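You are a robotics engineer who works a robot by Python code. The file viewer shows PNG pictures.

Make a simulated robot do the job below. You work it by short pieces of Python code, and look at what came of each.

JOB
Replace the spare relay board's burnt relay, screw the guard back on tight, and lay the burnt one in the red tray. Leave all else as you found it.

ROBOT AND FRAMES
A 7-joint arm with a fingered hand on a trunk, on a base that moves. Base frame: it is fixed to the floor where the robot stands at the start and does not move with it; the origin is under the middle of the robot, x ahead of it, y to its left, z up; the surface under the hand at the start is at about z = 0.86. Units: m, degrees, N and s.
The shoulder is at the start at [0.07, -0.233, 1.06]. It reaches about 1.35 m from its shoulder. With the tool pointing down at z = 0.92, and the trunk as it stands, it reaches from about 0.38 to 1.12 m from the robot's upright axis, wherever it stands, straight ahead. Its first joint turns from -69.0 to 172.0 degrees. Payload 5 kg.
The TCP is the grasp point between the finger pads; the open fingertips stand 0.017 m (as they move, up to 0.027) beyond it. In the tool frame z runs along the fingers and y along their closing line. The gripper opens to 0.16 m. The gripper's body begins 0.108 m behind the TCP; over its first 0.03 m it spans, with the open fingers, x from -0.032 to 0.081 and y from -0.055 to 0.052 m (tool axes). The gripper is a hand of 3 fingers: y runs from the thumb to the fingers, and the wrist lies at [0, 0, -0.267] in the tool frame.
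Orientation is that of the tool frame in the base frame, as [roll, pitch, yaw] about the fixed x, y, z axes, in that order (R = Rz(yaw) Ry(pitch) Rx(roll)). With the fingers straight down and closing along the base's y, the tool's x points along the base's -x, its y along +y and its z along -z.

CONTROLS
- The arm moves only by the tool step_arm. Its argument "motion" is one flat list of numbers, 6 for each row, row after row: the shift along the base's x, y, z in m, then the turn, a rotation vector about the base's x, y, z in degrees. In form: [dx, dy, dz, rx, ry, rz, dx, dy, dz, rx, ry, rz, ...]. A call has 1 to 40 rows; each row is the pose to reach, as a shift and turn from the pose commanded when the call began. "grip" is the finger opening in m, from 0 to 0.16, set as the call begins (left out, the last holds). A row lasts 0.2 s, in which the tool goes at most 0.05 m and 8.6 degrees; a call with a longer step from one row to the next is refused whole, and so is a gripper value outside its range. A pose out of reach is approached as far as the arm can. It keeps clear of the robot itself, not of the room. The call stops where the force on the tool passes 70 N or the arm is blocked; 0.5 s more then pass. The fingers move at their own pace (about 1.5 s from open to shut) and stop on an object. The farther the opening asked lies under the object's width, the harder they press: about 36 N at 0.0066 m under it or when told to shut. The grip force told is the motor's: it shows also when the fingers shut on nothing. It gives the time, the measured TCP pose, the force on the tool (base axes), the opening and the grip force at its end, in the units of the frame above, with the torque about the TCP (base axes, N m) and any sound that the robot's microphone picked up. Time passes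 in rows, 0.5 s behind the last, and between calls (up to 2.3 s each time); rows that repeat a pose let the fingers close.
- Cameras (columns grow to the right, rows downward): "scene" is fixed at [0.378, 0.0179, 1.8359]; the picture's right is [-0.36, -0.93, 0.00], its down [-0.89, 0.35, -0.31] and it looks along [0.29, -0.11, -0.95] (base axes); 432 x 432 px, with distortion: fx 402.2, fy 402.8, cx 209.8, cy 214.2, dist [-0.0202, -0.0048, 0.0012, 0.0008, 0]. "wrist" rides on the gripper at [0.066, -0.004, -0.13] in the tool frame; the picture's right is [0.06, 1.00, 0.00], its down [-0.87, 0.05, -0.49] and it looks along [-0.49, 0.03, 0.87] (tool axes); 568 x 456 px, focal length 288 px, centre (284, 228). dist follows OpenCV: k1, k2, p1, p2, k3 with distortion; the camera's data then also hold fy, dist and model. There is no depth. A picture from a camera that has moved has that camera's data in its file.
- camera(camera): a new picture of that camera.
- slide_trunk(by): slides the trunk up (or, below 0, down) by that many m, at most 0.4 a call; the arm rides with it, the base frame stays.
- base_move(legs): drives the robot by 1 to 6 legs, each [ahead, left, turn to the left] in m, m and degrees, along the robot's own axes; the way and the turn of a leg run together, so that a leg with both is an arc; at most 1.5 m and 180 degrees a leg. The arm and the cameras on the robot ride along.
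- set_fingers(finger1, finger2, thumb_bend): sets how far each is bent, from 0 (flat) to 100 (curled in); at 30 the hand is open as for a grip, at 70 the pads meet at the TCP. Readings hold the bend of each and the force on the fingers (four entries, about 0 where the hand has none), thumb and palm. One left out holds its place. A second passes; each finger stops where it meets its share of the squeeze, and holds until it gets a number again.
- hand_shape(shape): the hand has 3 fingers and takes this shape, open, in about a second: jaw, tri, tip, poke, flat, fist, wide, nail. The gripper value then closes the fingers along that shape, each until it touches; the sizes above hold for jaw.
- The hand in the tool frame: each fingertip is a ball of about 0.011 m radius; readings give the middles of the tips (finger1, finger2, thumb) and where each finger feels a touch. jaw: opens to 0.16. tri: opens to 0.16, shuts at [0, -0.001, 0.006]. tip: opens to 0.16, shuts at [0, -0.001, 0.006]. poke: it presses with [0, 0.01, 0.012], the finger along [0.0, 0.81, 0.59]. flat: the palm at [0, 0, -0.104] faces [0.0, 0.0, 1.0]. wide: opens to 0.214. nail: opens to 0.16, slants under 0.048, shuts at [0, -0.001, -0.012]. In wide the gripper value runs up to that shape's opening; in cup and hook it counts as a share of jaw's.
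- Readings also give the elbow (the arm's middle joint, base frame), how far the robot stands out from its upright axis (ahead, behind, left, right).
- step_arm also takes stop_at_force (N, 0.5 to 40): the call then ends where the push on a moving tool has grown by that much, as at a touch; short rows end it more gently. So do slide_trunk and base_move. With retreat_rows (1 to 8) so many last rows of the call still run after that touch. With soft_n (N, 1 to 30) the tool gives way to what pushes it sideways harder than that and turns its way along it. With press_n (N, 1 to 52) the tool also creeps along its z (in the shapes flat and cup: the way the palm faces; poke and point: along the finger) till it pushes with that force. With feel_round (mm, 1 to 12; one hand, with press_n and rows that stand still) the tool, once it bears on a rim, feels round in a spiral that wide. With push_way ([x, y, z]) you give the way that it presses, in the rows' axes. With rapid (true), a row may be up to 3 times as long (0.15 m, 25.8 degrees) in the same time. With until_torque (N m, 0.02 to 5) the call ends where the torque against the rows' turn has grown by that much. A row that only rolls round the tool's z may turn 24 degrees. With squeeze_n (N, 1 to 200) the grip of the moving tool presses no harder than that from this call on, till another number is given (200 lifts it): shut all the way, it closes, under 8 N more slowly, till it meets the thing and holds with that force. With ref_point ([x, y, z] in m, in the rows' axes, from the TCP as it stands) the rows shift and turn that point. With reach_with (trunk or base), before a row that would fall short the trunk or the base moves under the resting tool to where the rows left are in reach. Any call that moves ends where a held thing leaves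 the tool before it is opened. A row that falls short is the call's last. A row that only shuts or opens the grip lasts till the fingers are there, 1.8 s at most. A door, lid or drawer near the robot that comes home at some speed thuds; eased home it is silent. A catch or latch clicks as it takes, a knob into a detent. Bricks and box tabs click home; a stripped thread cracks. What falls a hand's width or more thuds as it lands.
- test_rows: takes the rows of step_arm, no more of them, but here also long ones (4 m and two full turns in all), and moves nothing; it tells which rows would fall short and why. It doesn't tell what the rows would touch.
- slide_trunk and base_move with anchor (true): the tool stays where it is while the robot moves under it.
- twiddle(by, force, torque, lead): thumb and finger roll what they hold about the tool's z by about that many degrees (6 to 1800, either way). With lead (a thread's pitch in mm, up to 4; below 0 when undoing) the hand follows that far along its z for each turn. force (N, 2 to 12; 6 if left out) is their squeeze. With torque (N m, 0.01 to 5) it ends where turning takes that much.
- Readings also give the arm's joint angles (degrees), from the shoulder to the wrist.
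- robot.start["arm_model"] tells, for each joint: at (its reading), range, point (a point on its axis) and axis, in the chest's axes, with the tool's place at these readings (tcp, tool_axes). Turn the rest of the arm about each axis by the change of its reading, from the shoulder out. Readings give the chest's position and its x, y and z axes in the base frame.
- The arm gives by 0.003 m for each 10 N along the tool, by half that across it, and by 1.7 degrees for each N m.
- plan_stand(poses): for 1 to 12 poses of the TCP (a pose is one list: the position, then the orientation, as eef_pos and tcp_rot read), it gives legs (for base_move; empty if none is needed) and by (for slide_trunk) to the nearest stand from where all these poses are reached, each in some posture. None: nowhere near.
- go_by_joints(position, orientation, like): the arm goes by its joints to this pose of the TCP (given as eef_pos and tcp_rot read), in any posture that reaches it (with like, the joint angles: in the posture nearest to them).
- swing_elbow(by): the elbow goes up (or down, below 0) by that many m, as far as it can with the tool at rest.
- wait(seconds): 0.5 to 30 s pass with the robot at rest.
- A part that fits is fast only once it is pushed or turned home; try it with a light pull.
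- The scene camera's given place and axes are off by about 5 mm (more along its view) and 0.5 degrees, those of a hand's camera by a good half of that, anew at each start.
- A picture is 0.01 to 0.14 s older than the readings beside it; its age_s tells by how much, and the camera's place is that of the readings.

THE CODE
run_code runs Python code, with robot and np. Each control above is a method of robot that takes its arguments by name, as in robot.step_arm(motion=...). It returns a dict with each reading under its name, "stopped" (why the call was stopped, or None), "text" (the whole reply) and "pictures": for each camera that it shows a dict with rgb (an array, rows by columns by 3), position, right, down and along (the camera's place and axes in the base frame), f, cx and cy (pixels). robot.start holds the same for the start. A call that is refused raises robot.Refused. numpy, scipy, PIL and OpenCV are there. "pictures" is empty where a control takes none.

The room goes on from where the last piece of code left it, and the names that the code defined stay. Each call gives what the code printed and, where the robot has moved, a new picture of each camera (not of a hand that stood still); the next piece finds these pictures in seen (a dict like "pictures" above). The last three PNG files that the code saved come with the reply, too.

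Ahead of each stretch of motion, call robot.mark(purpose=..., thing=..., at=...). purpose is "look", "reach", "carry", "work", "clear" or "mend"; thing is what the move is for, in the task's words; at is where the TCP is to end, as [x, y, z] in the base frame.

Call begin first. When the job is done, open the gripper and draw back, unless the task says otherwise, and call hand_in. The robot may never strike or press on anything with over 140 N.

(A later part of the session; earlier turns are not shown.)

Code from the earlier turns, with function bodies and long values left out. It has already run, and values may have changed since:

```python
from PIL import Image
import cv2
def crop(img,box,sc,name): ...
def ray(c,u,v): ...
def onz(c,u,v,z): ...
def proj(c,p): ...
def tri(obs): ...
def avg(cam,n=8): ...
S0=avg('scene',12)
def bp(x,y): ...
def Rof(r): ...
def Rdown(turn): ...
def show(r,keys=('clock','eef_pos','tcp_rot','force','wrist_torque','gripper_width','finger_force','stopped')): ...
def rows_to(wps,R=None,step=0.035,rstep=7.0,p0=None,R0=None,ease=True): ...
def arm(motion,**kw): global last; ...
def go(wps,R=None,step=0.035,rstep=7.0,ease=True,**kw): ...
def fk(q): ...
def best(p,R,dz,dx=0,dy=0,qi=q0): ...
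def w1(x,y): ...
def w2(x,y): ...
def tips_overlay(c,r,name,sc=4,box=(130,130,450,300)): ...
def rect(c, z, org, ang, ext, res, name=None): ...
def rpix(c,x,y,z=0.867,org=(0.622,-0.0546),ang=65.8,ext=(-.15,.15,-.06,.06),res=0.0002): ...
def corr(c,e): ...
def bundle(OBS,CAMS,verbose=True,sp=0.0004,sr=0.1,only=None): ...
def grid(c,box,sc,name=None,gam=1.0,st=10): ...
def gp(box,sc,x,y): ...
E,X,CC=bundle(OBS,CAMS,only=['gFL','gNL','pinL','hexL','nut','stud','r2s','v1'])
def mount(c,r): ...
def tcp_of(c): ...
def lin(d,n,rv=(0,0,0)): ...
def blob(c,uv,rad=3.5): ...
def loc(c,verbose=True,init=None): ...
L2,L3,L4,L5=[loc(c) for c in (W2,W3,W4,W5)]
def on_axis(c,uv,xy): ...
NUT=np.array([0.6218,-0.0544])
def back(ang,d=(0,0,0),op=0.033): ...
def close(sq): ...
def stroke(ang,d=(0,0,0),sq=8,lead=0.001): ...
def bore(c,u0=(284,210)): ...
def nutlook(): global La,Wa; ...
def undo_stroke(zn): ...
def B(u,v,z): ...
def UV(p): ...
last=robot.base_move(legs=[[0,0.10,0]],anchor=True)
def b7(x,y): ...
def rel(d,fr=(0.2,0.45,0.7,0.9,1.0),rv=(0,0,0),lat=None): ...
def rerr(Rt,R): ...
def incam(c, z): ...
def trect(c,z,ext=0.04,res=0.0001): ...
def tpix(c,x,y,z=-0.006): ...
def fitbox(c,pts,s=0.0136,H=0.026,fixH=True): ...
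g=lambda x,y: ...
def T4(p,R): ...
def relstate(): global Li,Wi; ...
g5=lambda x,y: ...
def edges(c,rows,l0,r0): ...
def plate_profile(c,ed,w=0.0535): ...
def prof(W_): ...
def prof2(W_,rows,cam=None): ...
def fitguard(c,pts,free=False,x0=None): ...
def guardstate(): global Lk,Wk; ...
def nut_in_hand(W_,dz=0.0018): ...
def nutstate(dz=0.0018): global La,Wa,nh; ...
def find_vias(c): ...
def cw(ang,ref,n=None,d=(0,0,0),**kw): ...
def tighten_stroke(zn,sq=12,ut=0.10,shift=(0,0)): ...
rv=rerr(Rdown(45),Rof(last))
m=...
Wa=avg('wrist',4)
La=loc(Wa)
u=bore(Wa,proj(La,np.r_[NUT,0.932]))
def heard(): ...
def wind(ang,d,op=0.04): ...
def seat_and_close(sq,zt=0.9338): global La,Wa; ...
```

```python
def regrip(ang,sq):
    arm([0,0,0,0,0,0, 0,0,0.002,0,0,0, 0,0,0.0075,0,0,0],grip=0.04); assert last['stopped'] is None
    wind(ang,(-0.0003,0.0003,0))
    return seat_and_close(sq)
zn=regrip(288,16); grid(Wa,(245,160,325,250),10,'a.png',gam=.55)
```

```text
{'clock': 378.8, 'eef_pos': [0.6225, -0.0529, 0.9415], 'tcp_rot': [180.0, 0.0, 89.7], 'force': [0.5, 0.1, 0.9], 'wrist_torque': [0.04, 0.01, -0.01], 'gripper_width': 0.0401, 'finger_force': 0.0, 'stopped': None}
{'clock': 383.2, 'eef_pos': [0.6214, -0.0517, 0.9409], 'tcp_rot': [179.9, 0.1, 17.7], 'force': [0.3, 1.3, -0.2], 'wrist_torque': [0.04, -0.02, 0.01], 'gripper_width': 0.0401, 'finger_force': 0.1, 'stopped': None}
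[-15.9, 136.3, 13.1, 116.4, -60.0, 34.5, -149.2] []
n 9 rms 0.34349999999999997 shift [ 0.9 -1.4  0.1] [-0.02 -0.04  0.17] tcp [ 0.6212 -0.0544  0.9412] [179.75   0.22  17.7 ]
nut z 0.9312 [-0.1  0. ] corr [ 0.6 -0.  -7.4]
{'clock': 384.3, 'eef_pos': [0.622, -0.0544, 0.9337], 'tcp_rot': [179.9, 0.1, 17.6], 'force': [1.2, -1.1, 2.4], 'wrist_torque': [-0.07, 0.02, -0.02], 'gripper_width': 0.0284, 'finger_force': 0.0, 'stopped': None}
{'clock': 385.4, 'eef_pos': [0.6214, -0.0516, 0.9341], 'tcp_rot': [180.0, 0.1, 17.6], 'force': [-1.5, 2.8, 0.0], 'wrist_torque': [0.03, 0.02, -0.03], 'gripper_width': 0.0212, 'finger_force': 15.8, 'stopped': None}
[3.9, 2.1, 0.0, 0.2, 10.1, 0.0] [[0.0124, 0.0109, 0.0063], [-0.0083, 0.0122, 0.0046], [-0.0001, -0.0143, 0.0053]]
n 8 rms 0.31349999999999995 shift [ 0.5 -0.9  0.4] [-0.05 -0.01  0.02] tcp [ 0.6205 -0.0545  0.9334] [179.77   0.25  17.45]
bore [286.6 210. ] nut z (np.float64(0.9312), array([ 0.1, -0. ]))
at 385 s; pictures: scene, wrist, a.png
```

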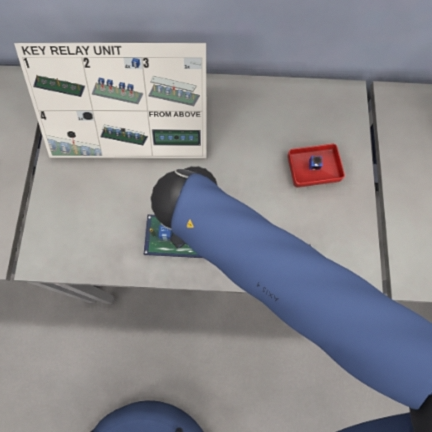

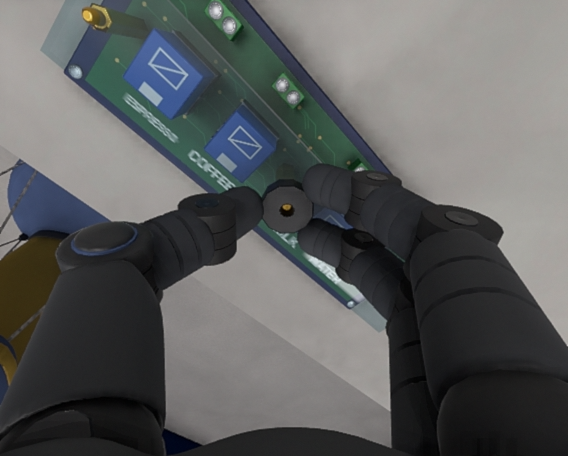

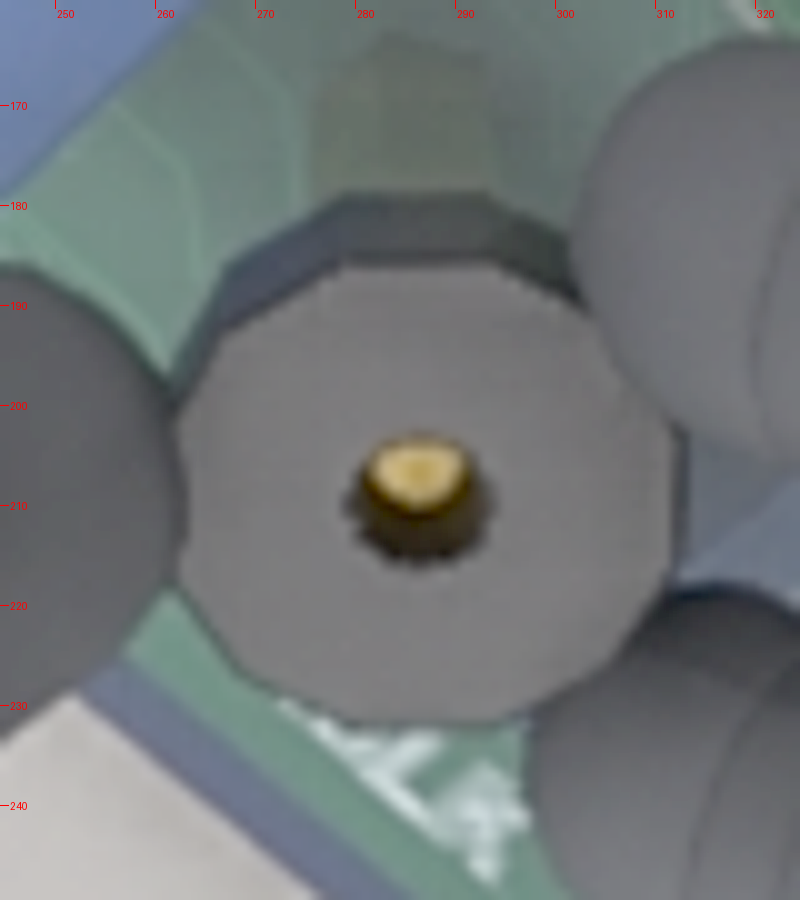

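```python
def phase(c,zn=0.9308):
    # angle of the nut's 12 corners in the room, modulo 30 degrees, from its free outline
    u=bore(c,proj(c,np.r_[NUT,zn])); C=onz(c,*u,zn); im=c['rgb'].astype(np.float32).mean(2)
    yaw=np.degrees(np.arctan2(*c['R'].apply([1,0,0])[[1,0]]))
    A=np.r_[np.arange(-38,26,1.5),np.arange(160,232,1.5)]+yaw; rs=np.arange(0.0120,0.0150,0.00005); out=[]
    for a_ in A:
        P_=C+rs[:,None]*np.array([np.cos(np.radians(a_)),np.sin(np.radians(a_)),0]); uv=np.array([proj(c,p_) for p_ in P_],np.float32)
        v=cv2.remap(im,uv[:,0][None],uv[:,1][None],cv2.INTER_CUBIC)[0]; g_=np.abs(np.gradient(cv2.GaussianBlur(v[None],(0,0),3)[0])); out.append(rs[np.argmax(g_)])
    out=np.array(out); best_=[]
    for ph in np.arange(0,30,0.5):
        r=0.0135/np.cos(np.radians((A-ph)%30-15)); M=np.c_[np.ones_like(A),np.cos(np.radians(A)),np.sin(np.radians(A))]
        res=out-r; k=np.linalg.lstsq(M,res,rcond=None)[0]; best_.append(np.minimum(np.abs(res-M@k),0.0004).mean())
    return np.argmin(best_)*0.5
print('start phase',phase(L3),phase(L4),'now',phase(La))
robot.mark(purpose="work",thing="guard's thumb nut",at=[0.6218,-0.0544,0.934])
arm([0,0,0,0,0,0]+lin([0,0.0002,0.0003],22,(0,0,-220)),until_torque=0.12); print(last['finger forces'],last['joint angles'],heard())
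zn=nutlook(); print(phase(La)); grid(Wa,(245,160,325,250),10,'a.png',gam=.55)
```

```text
start phase 6.0 6.0 now 6.5
{'clock': 390.9, 'eef_pos': [0.6217, -0.054, 0.9313], 'tcp_rot': [-179.8, 0.3, 158.1], 'force': [-1.2, -1.2, -0.1], 'wrist_torque': [-0.02, 0.01, 0.11], 'gripper_width': 0.0198, 'finger_force': 15.8, 'stopped': 'stopped in row 23: the torque grew by the amount asked; the commanded pose is now the measured one'}
[10.1, 4.1, 0.1, 0.1, 14.8, 0.1] [-20.4, 128.6, 23.6, 115.9, -71.3, 30.2, 68.1] []
n 12 rms 0.072 shift [ 0.8  0.3 -0.9] [ 0.02 -0.02 -0.06] tcp [ 0.6224 -0.0541  0.9327] [-179.83    0.42  158.03]
bore [285.3 211.9] nut z (np.float64(0.9311), array([-0.4,  0. ]))
9.0
at 391 s; pictures: scene, wrist, a.png
```

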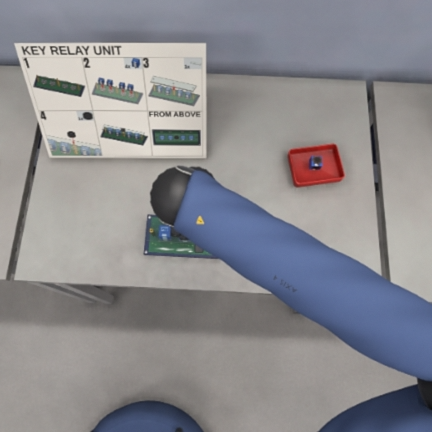

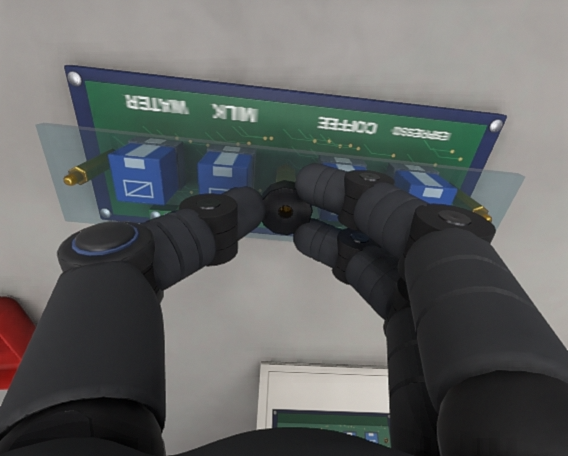

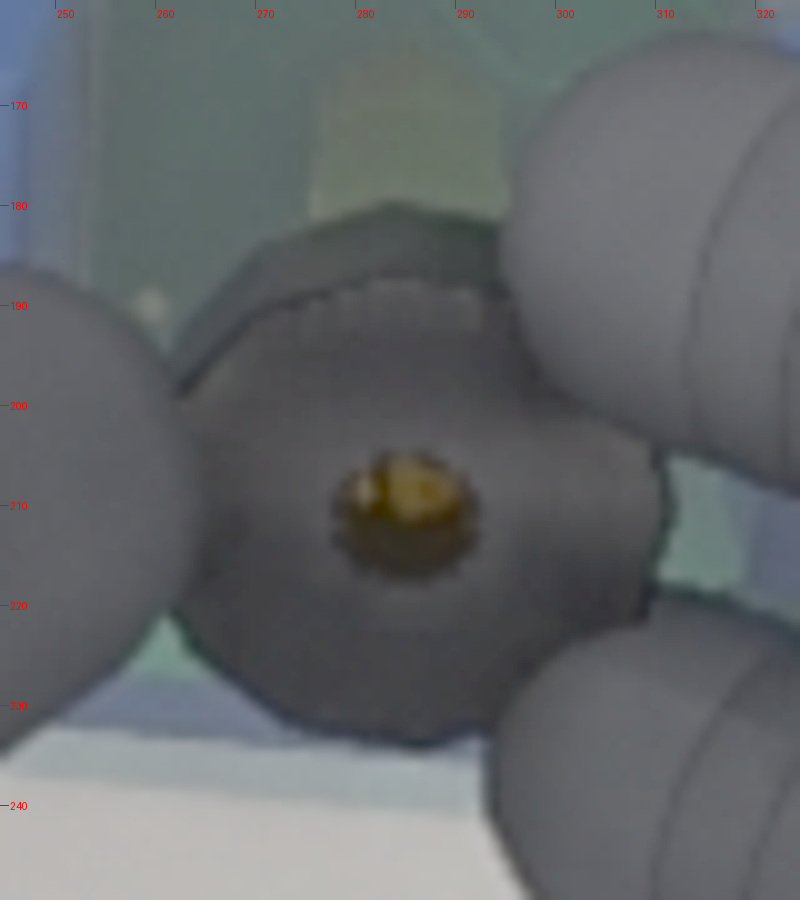

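```python
arm([0,0,0.0004,0,0,0]*2,grip=0.0,squeeze_n=32); print(last['finger forces'],last.get('touch'))
zn=nutlook(); print('phase',phase(La))
arm(lin([0,0,0],4,(0,0,-18))+[0,0,0,0,0,-18],until_torque=0.2); print(last['finger forces'],heard())
zn=nutlook(); print('phase',phase(La)); grid(Wa,(245,160,325,250),10,'a.png',gam=.55)
```

```text
{'clock': 391.5, 'eef_pos': [0.6218, -0.0547, 0.9322], 'tcp_rot': [-179.7, 0.2, 158.0], 'force': [-2.5, -3.4, -0.9], 'wrist_torque': [0.0, 0.02, 0.12], 'gripper_width': 0.0194, 'finger_force': 31.7, 'stopped': None}
[17.5, 11.7, 0.1, 0.0, 30.1, 0.0] [[0.0099, 0.0101, 0.0056], [-0.0102, 0.0101, 0.0036], [-0.0004, -0.0117, 0.0038]]
n 12 rms 0.0825 shift [ 0.5 -0.4  0.5] [-0.09 -0.04  0.08] tcp [ 0.622  -0.0547  0.9325] [-179.84    0.47  157.99]
bore [287.  211.8] nut z (np.float64(0.9306), array([-0.7,  0. ]))
phase 14.5
{'clock': 392.7, 'eef_pos': [0.6215, -0.0543, 0.9323], 'tcp_rot': [-179.4, 0.3, 140.3], 'force': [-3.4, -3.8, 0.7], 'wrist_torque': [-0.02, -0.03, 0.23], 'gripper_width': 0.0183, 'finger_force': 32.0, 'stopped': None}
[18.5, 11.4, 0.0, 0.0, 31.0, 0.1] []
n 13 rms 0.1785 shift [ 0.3 -1.1  1.1] [-0.19 -0.08  0.08] tcp [ 0.622  -0.0545  0.9326] [-179.54    0.62  140.33]
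bore [286.2 213.9] nut z (np.float64(0.9328), array([-0.3, -0. ]))
phase 27.0
at 393 s; pictures: scene, wrist, a.png
```

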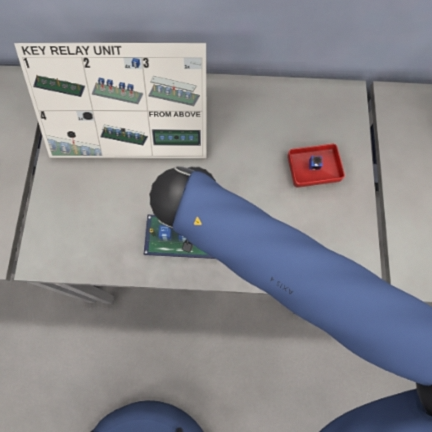

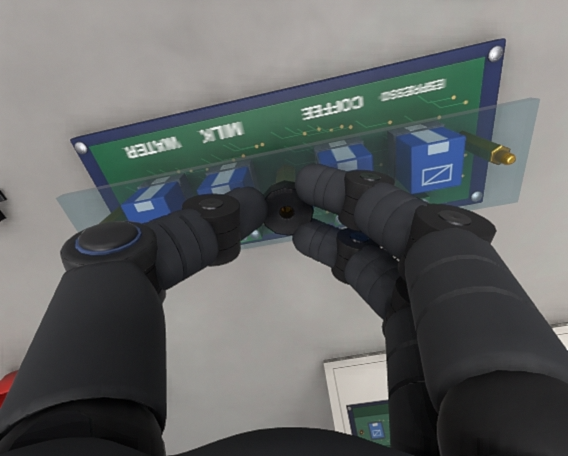

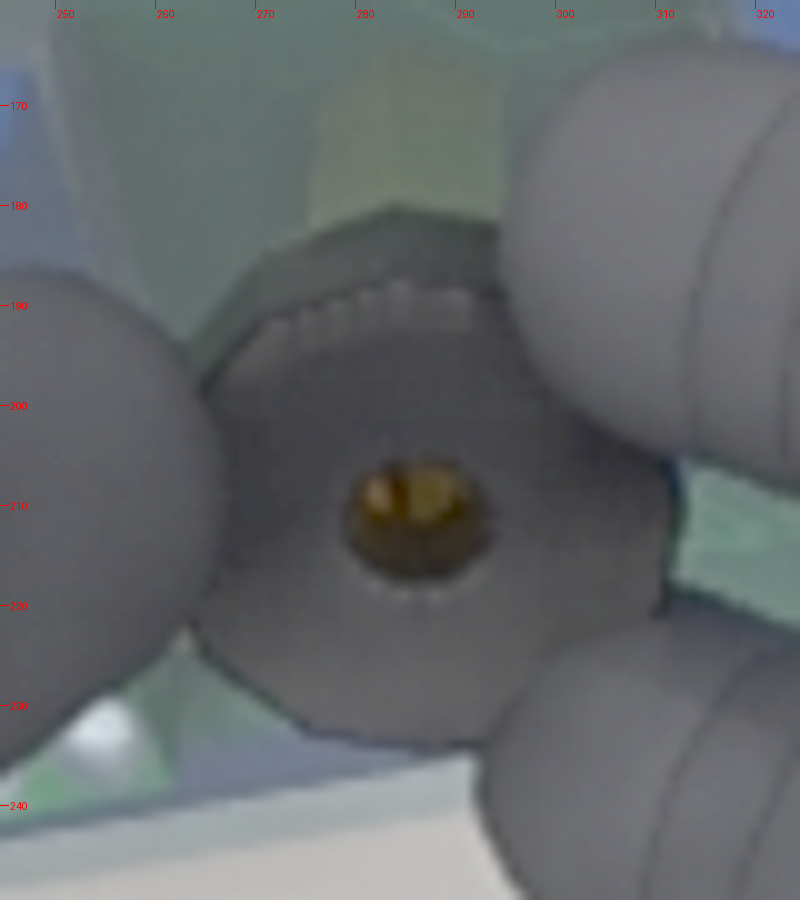

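```python
arm(lin([-0.0003,-0.0003,0],3,(0,0,-9))+[-0.0003,-0.0003,0,0,0,-9]*2,until_torque=0.1); print(last['finger forces'],heard(),last.get('mean force'))
Wa=avg('wrist',4); La=loc(Wa); grid(Wa,(245,160,325,250),10,'a.png',gam=.55); print(phase(La))
```

```text
{'clock': 393.7, 'eef_pos': [0.6215, -0.0536, 0.9322], 'tcp_rot': [-179.7, 0.4, 131.4], 'force': [-1.7, -3.8, 1.4], 'wrist_torque': [-0.01, 0.0, 0.3], 'gripper_width': 0.0184, 'finger_force': 31.8, 'stopped': None}
[19.8, 12.6, 0.1, 0.1, 30.8, 0.0] [] [-2.07, -2.44, 0.15]
n 12 rms 0.11399999999999999 shift [ 0.3 -0.4 -0.2] [-0.08 -0.05 -0.01] tcp [ 0.6216 -0.0547  0.9325] [-179.85    0.55  131.37]
0.0
at 394 s; pictures: scene, wrist, a.png
```

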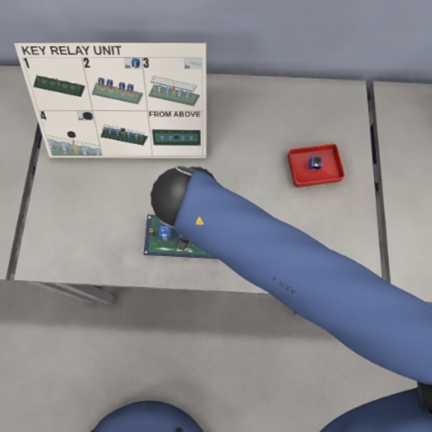

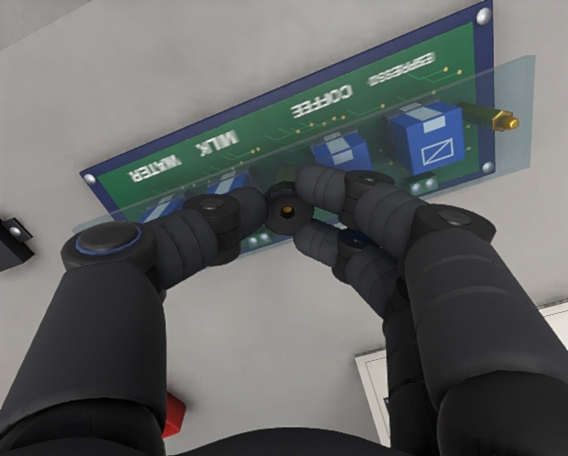

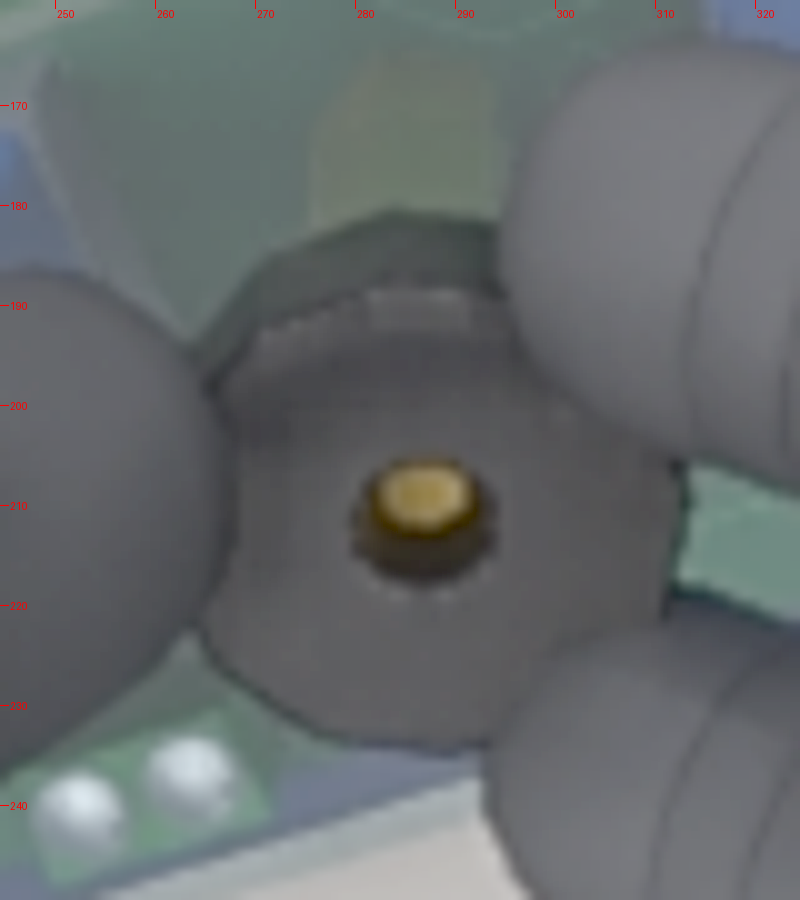

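```python
robot.mark(purpose="clear",thing="guard's thumb nut",at=[0.6218,-0.0544,0.985])
arm([0,0,0,0,0,0, 0,0,0.001,0,0,0, 0,0,0.004,0,0,0, 0,0,0.014,0,0,0, 0,0,0.03,0,0,8, 0,0,0.045,0,0,16, 0,0,0.055,0,0,24],grip=0.06); print(heard())
Wz=avg('wrist',5); Lz=loc(Wz); u=bore(Wz,proj(Lz,np.r_[NUT,0.931])); print(on_axis(Lz,u,NUT),phase(Lz))
grid(Wz,(90,40,480,230),4,'a.png',gam=.8)
Image.fromarray(np.vstack([rect(c,0.9157,NUT,65.7,(-.15,.15,-.06,.06),0.0002) for c in (CC['W1'],Lz)])).save('b.png')
```

```text
{'clock': 397.4, 'eef_pos': [0.6226, -0.0544, 0.9892], 'tcp_rot': [-179.8, 0.4, 155.2], 'force': [-0.8, 0.5, -0.3], 'wrist_torque': [0.03, 0.01, 0.02], 'gripper_width': 0.0603, 'finger_force': 0.0, 'stopped': None}
[]
n 12 rms 0.0915 shift [ 0.8 -2.1 -0.7] [-0.12 -0.05 -0.06] tcp [ 0.6238 -0.0543  0.9879] [-179.96    0.44  155.12]
(np.float64(0.931), array([-2.4,  0. ])) 25.0
at 397 s; pictures: scene, wrist, a.png, b.png
```

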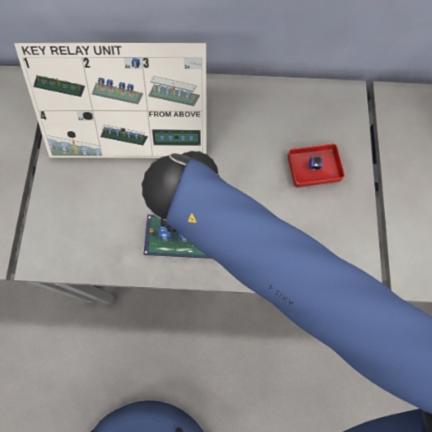

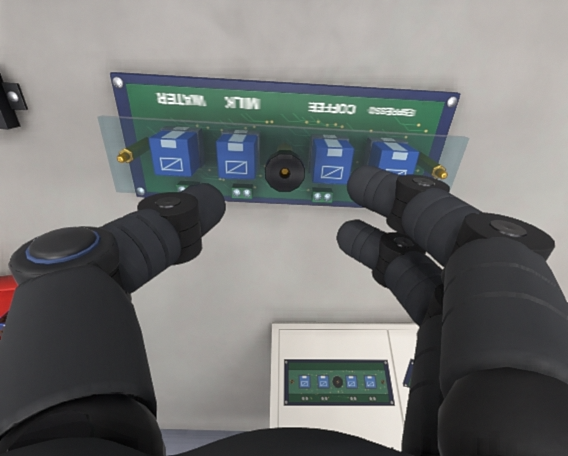

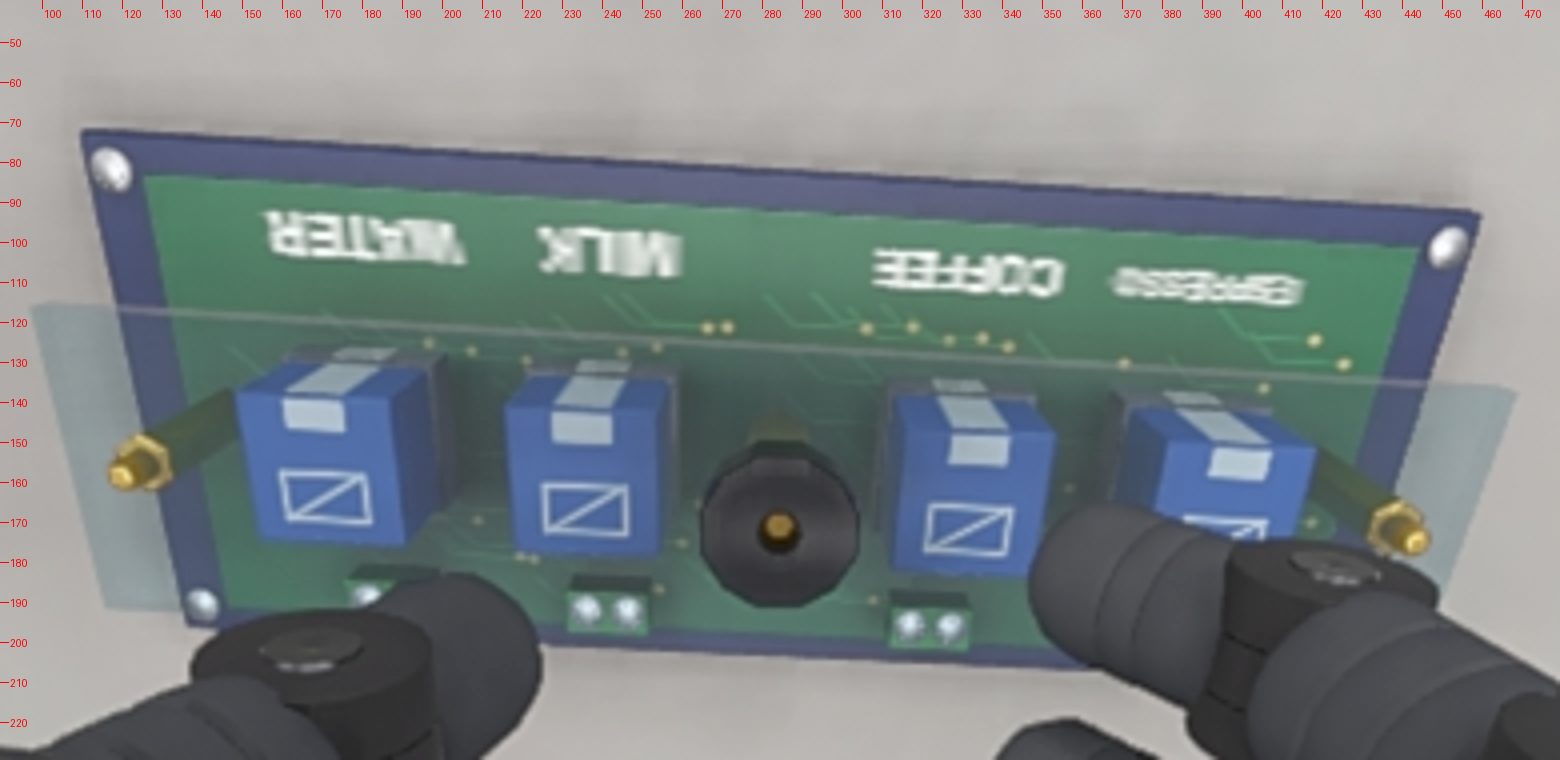

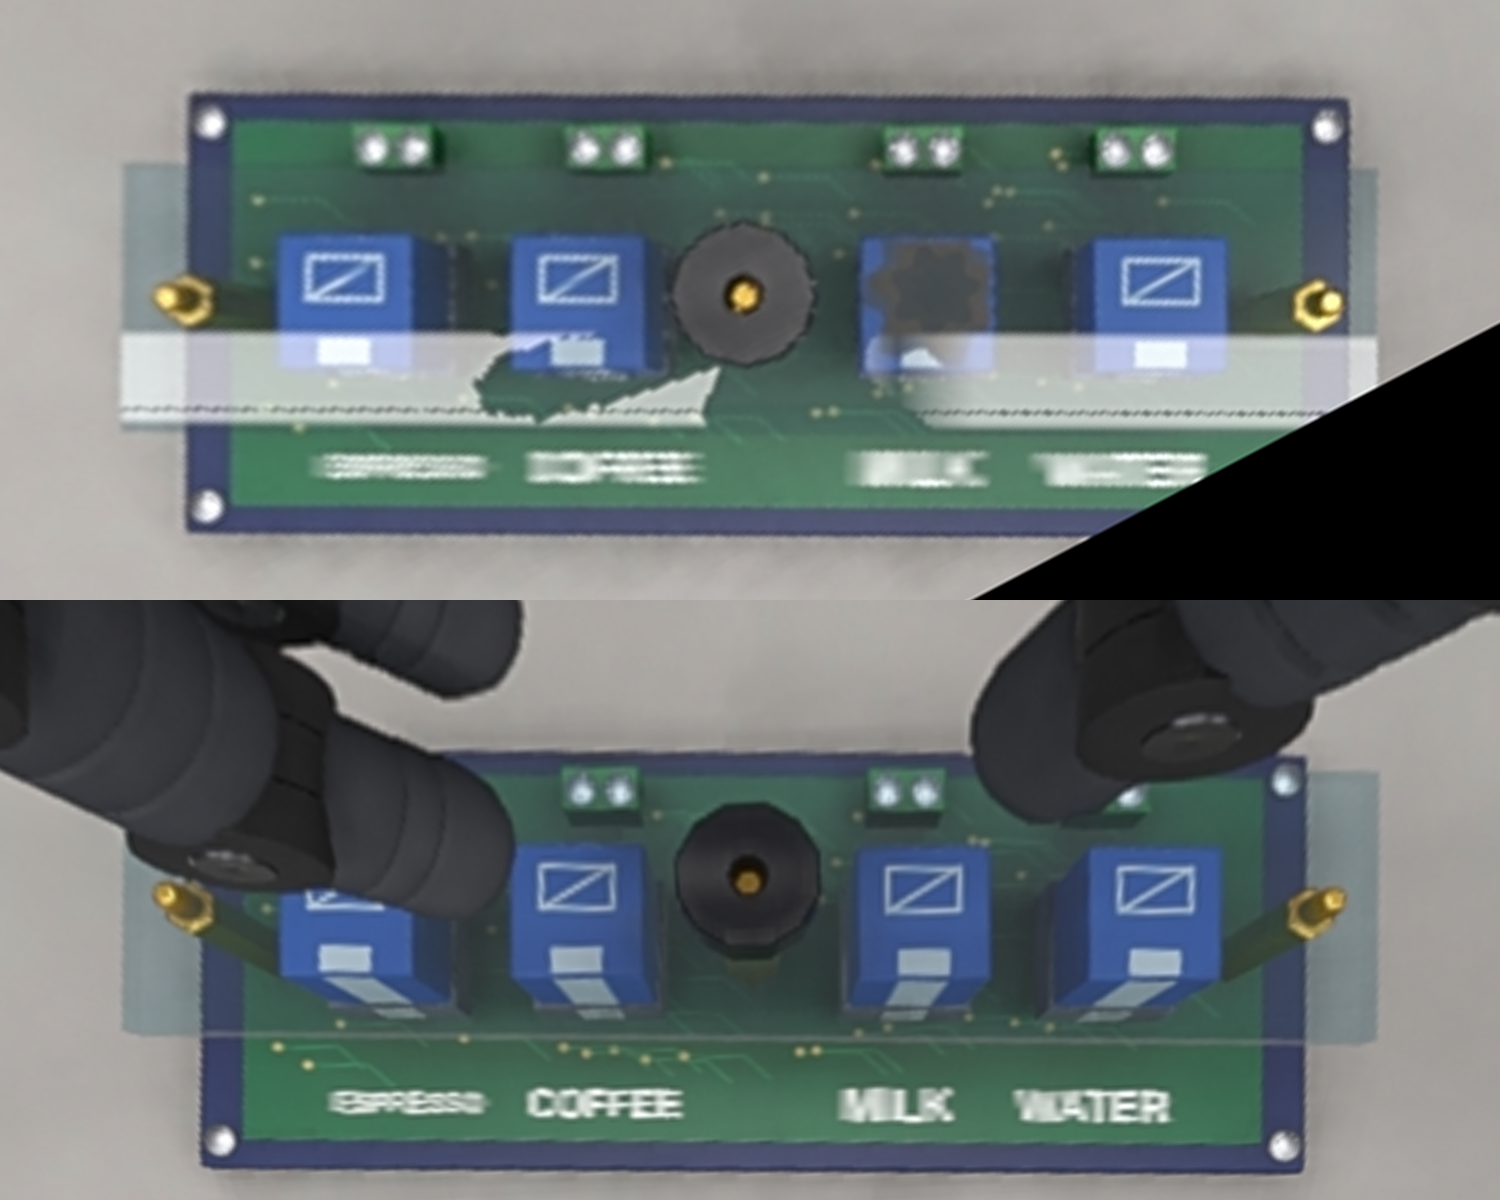

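```python
tgt=[0.56,-0.24,1.08]
m=rows_to([tgt],Rdown(0),step=0.035)
t=robot.test_rows(motion=m); print(t['text'])
robot.mark(purpose="clear",thing="relay board",at=tgt)
if 'would fall short' not in t['text']: arm(m,grip=0.16)
Sz=avg('scene',8)
Image.fromarray(np.hstack([np.array(grid(c,(10,30,360,290),2)) for c in (S0,Sz)])).save('a.png')
Image.fromarray(np.vstack([np.array(grid(c,(135,200,275,270),8)) for c in (S0,Sz)])).save('b.png')
```

```text
every row is in reach
fingertips at the last pose, as now bent (base frame): [[0.545, -0.197, 1.072], [0.575, -0.198, 1.073], [0.56, -0.28, 1.074]]
{'clock': 399.6, 'eef_pos': [0.5597, -0.2387, 1.0806], 'tcp_rot': [179.9, 0.0, 179.8], 'force': [-0.4, -0.1, 0.3], 'wrist_torque': [0.0, 0.02, 0.0], 'gripper_width': 0.1586, 'finger_force': 0.0, 'stopped': None}
at 400 s; pictures: scene, wrist, a.png, b.png
```

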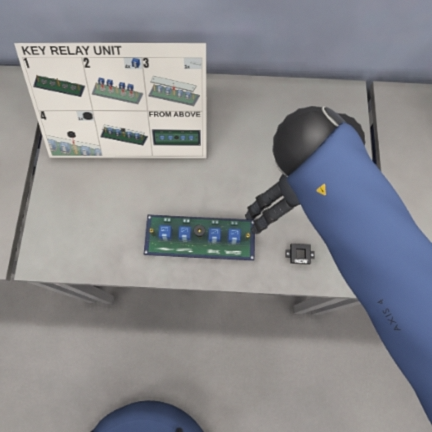

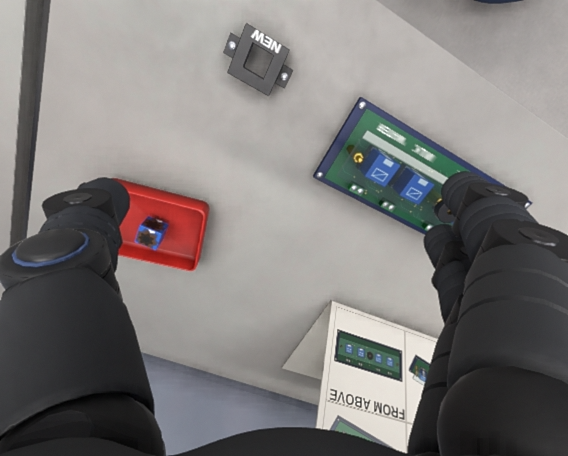

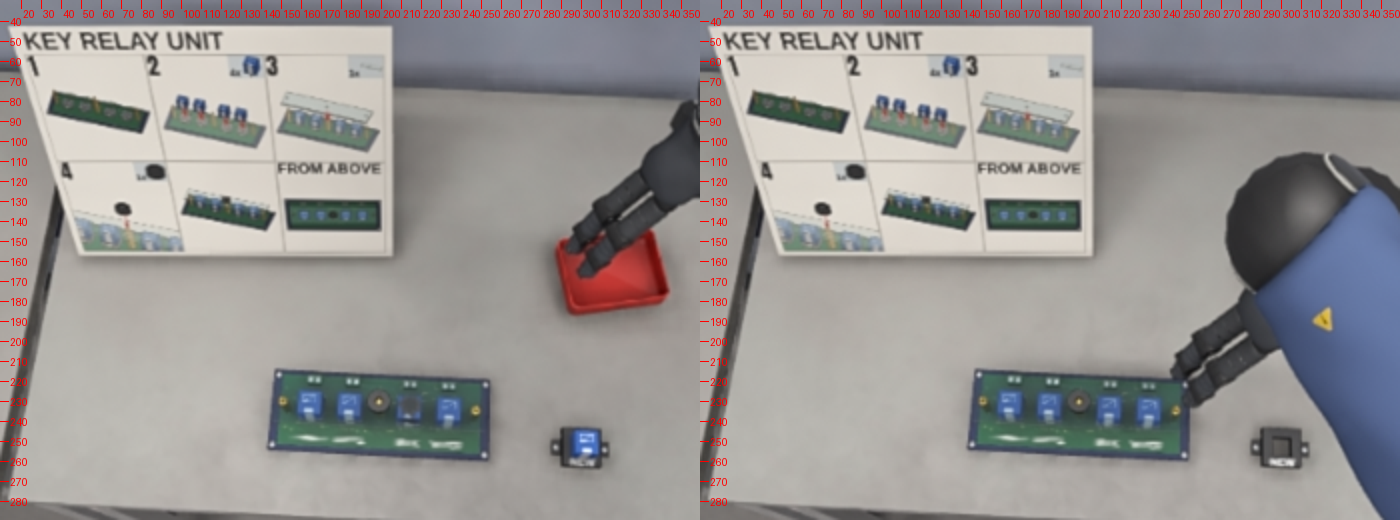

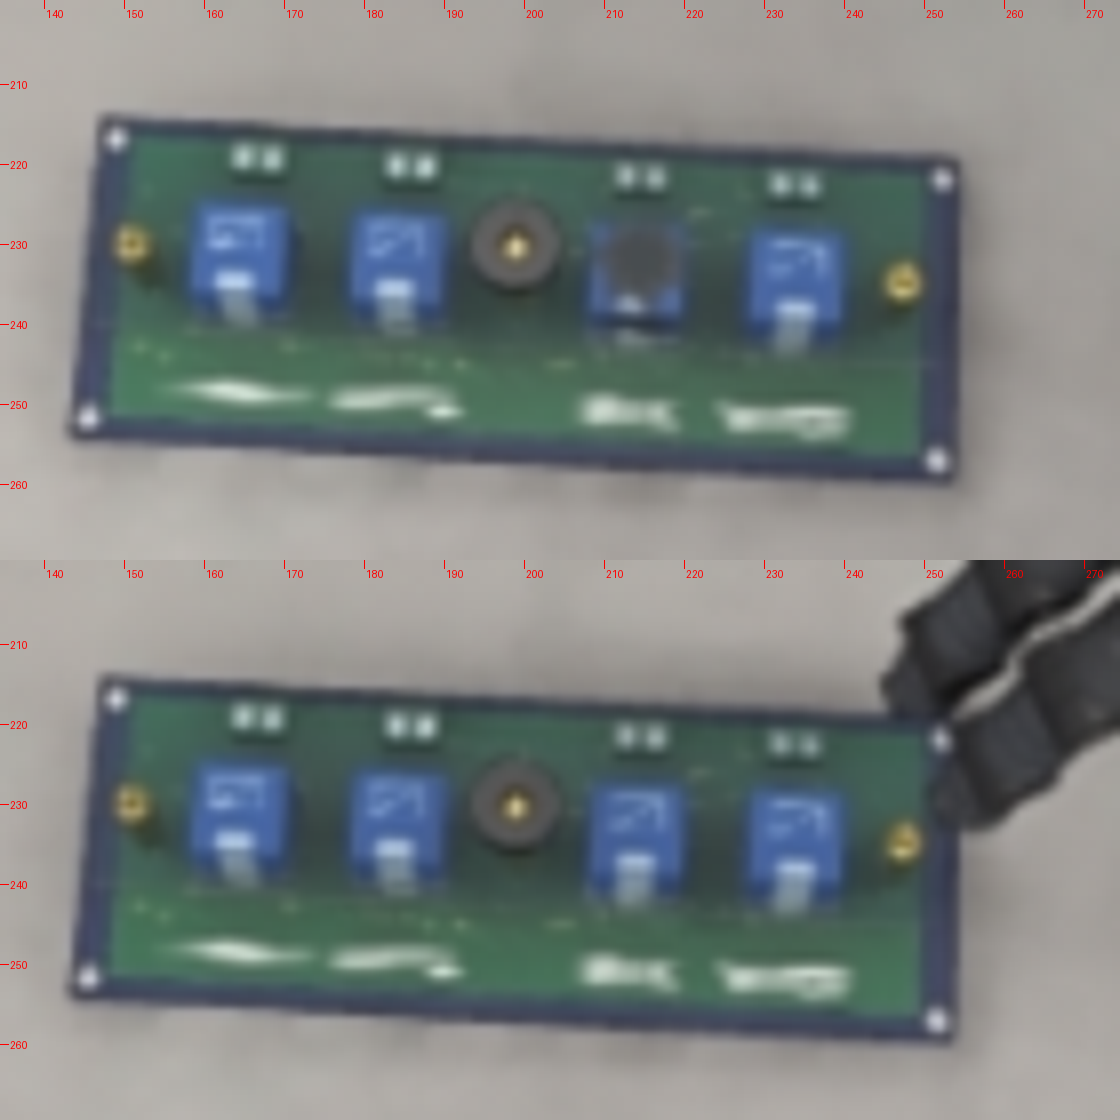

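Request:
hand_in()

```text
Handed in.
```

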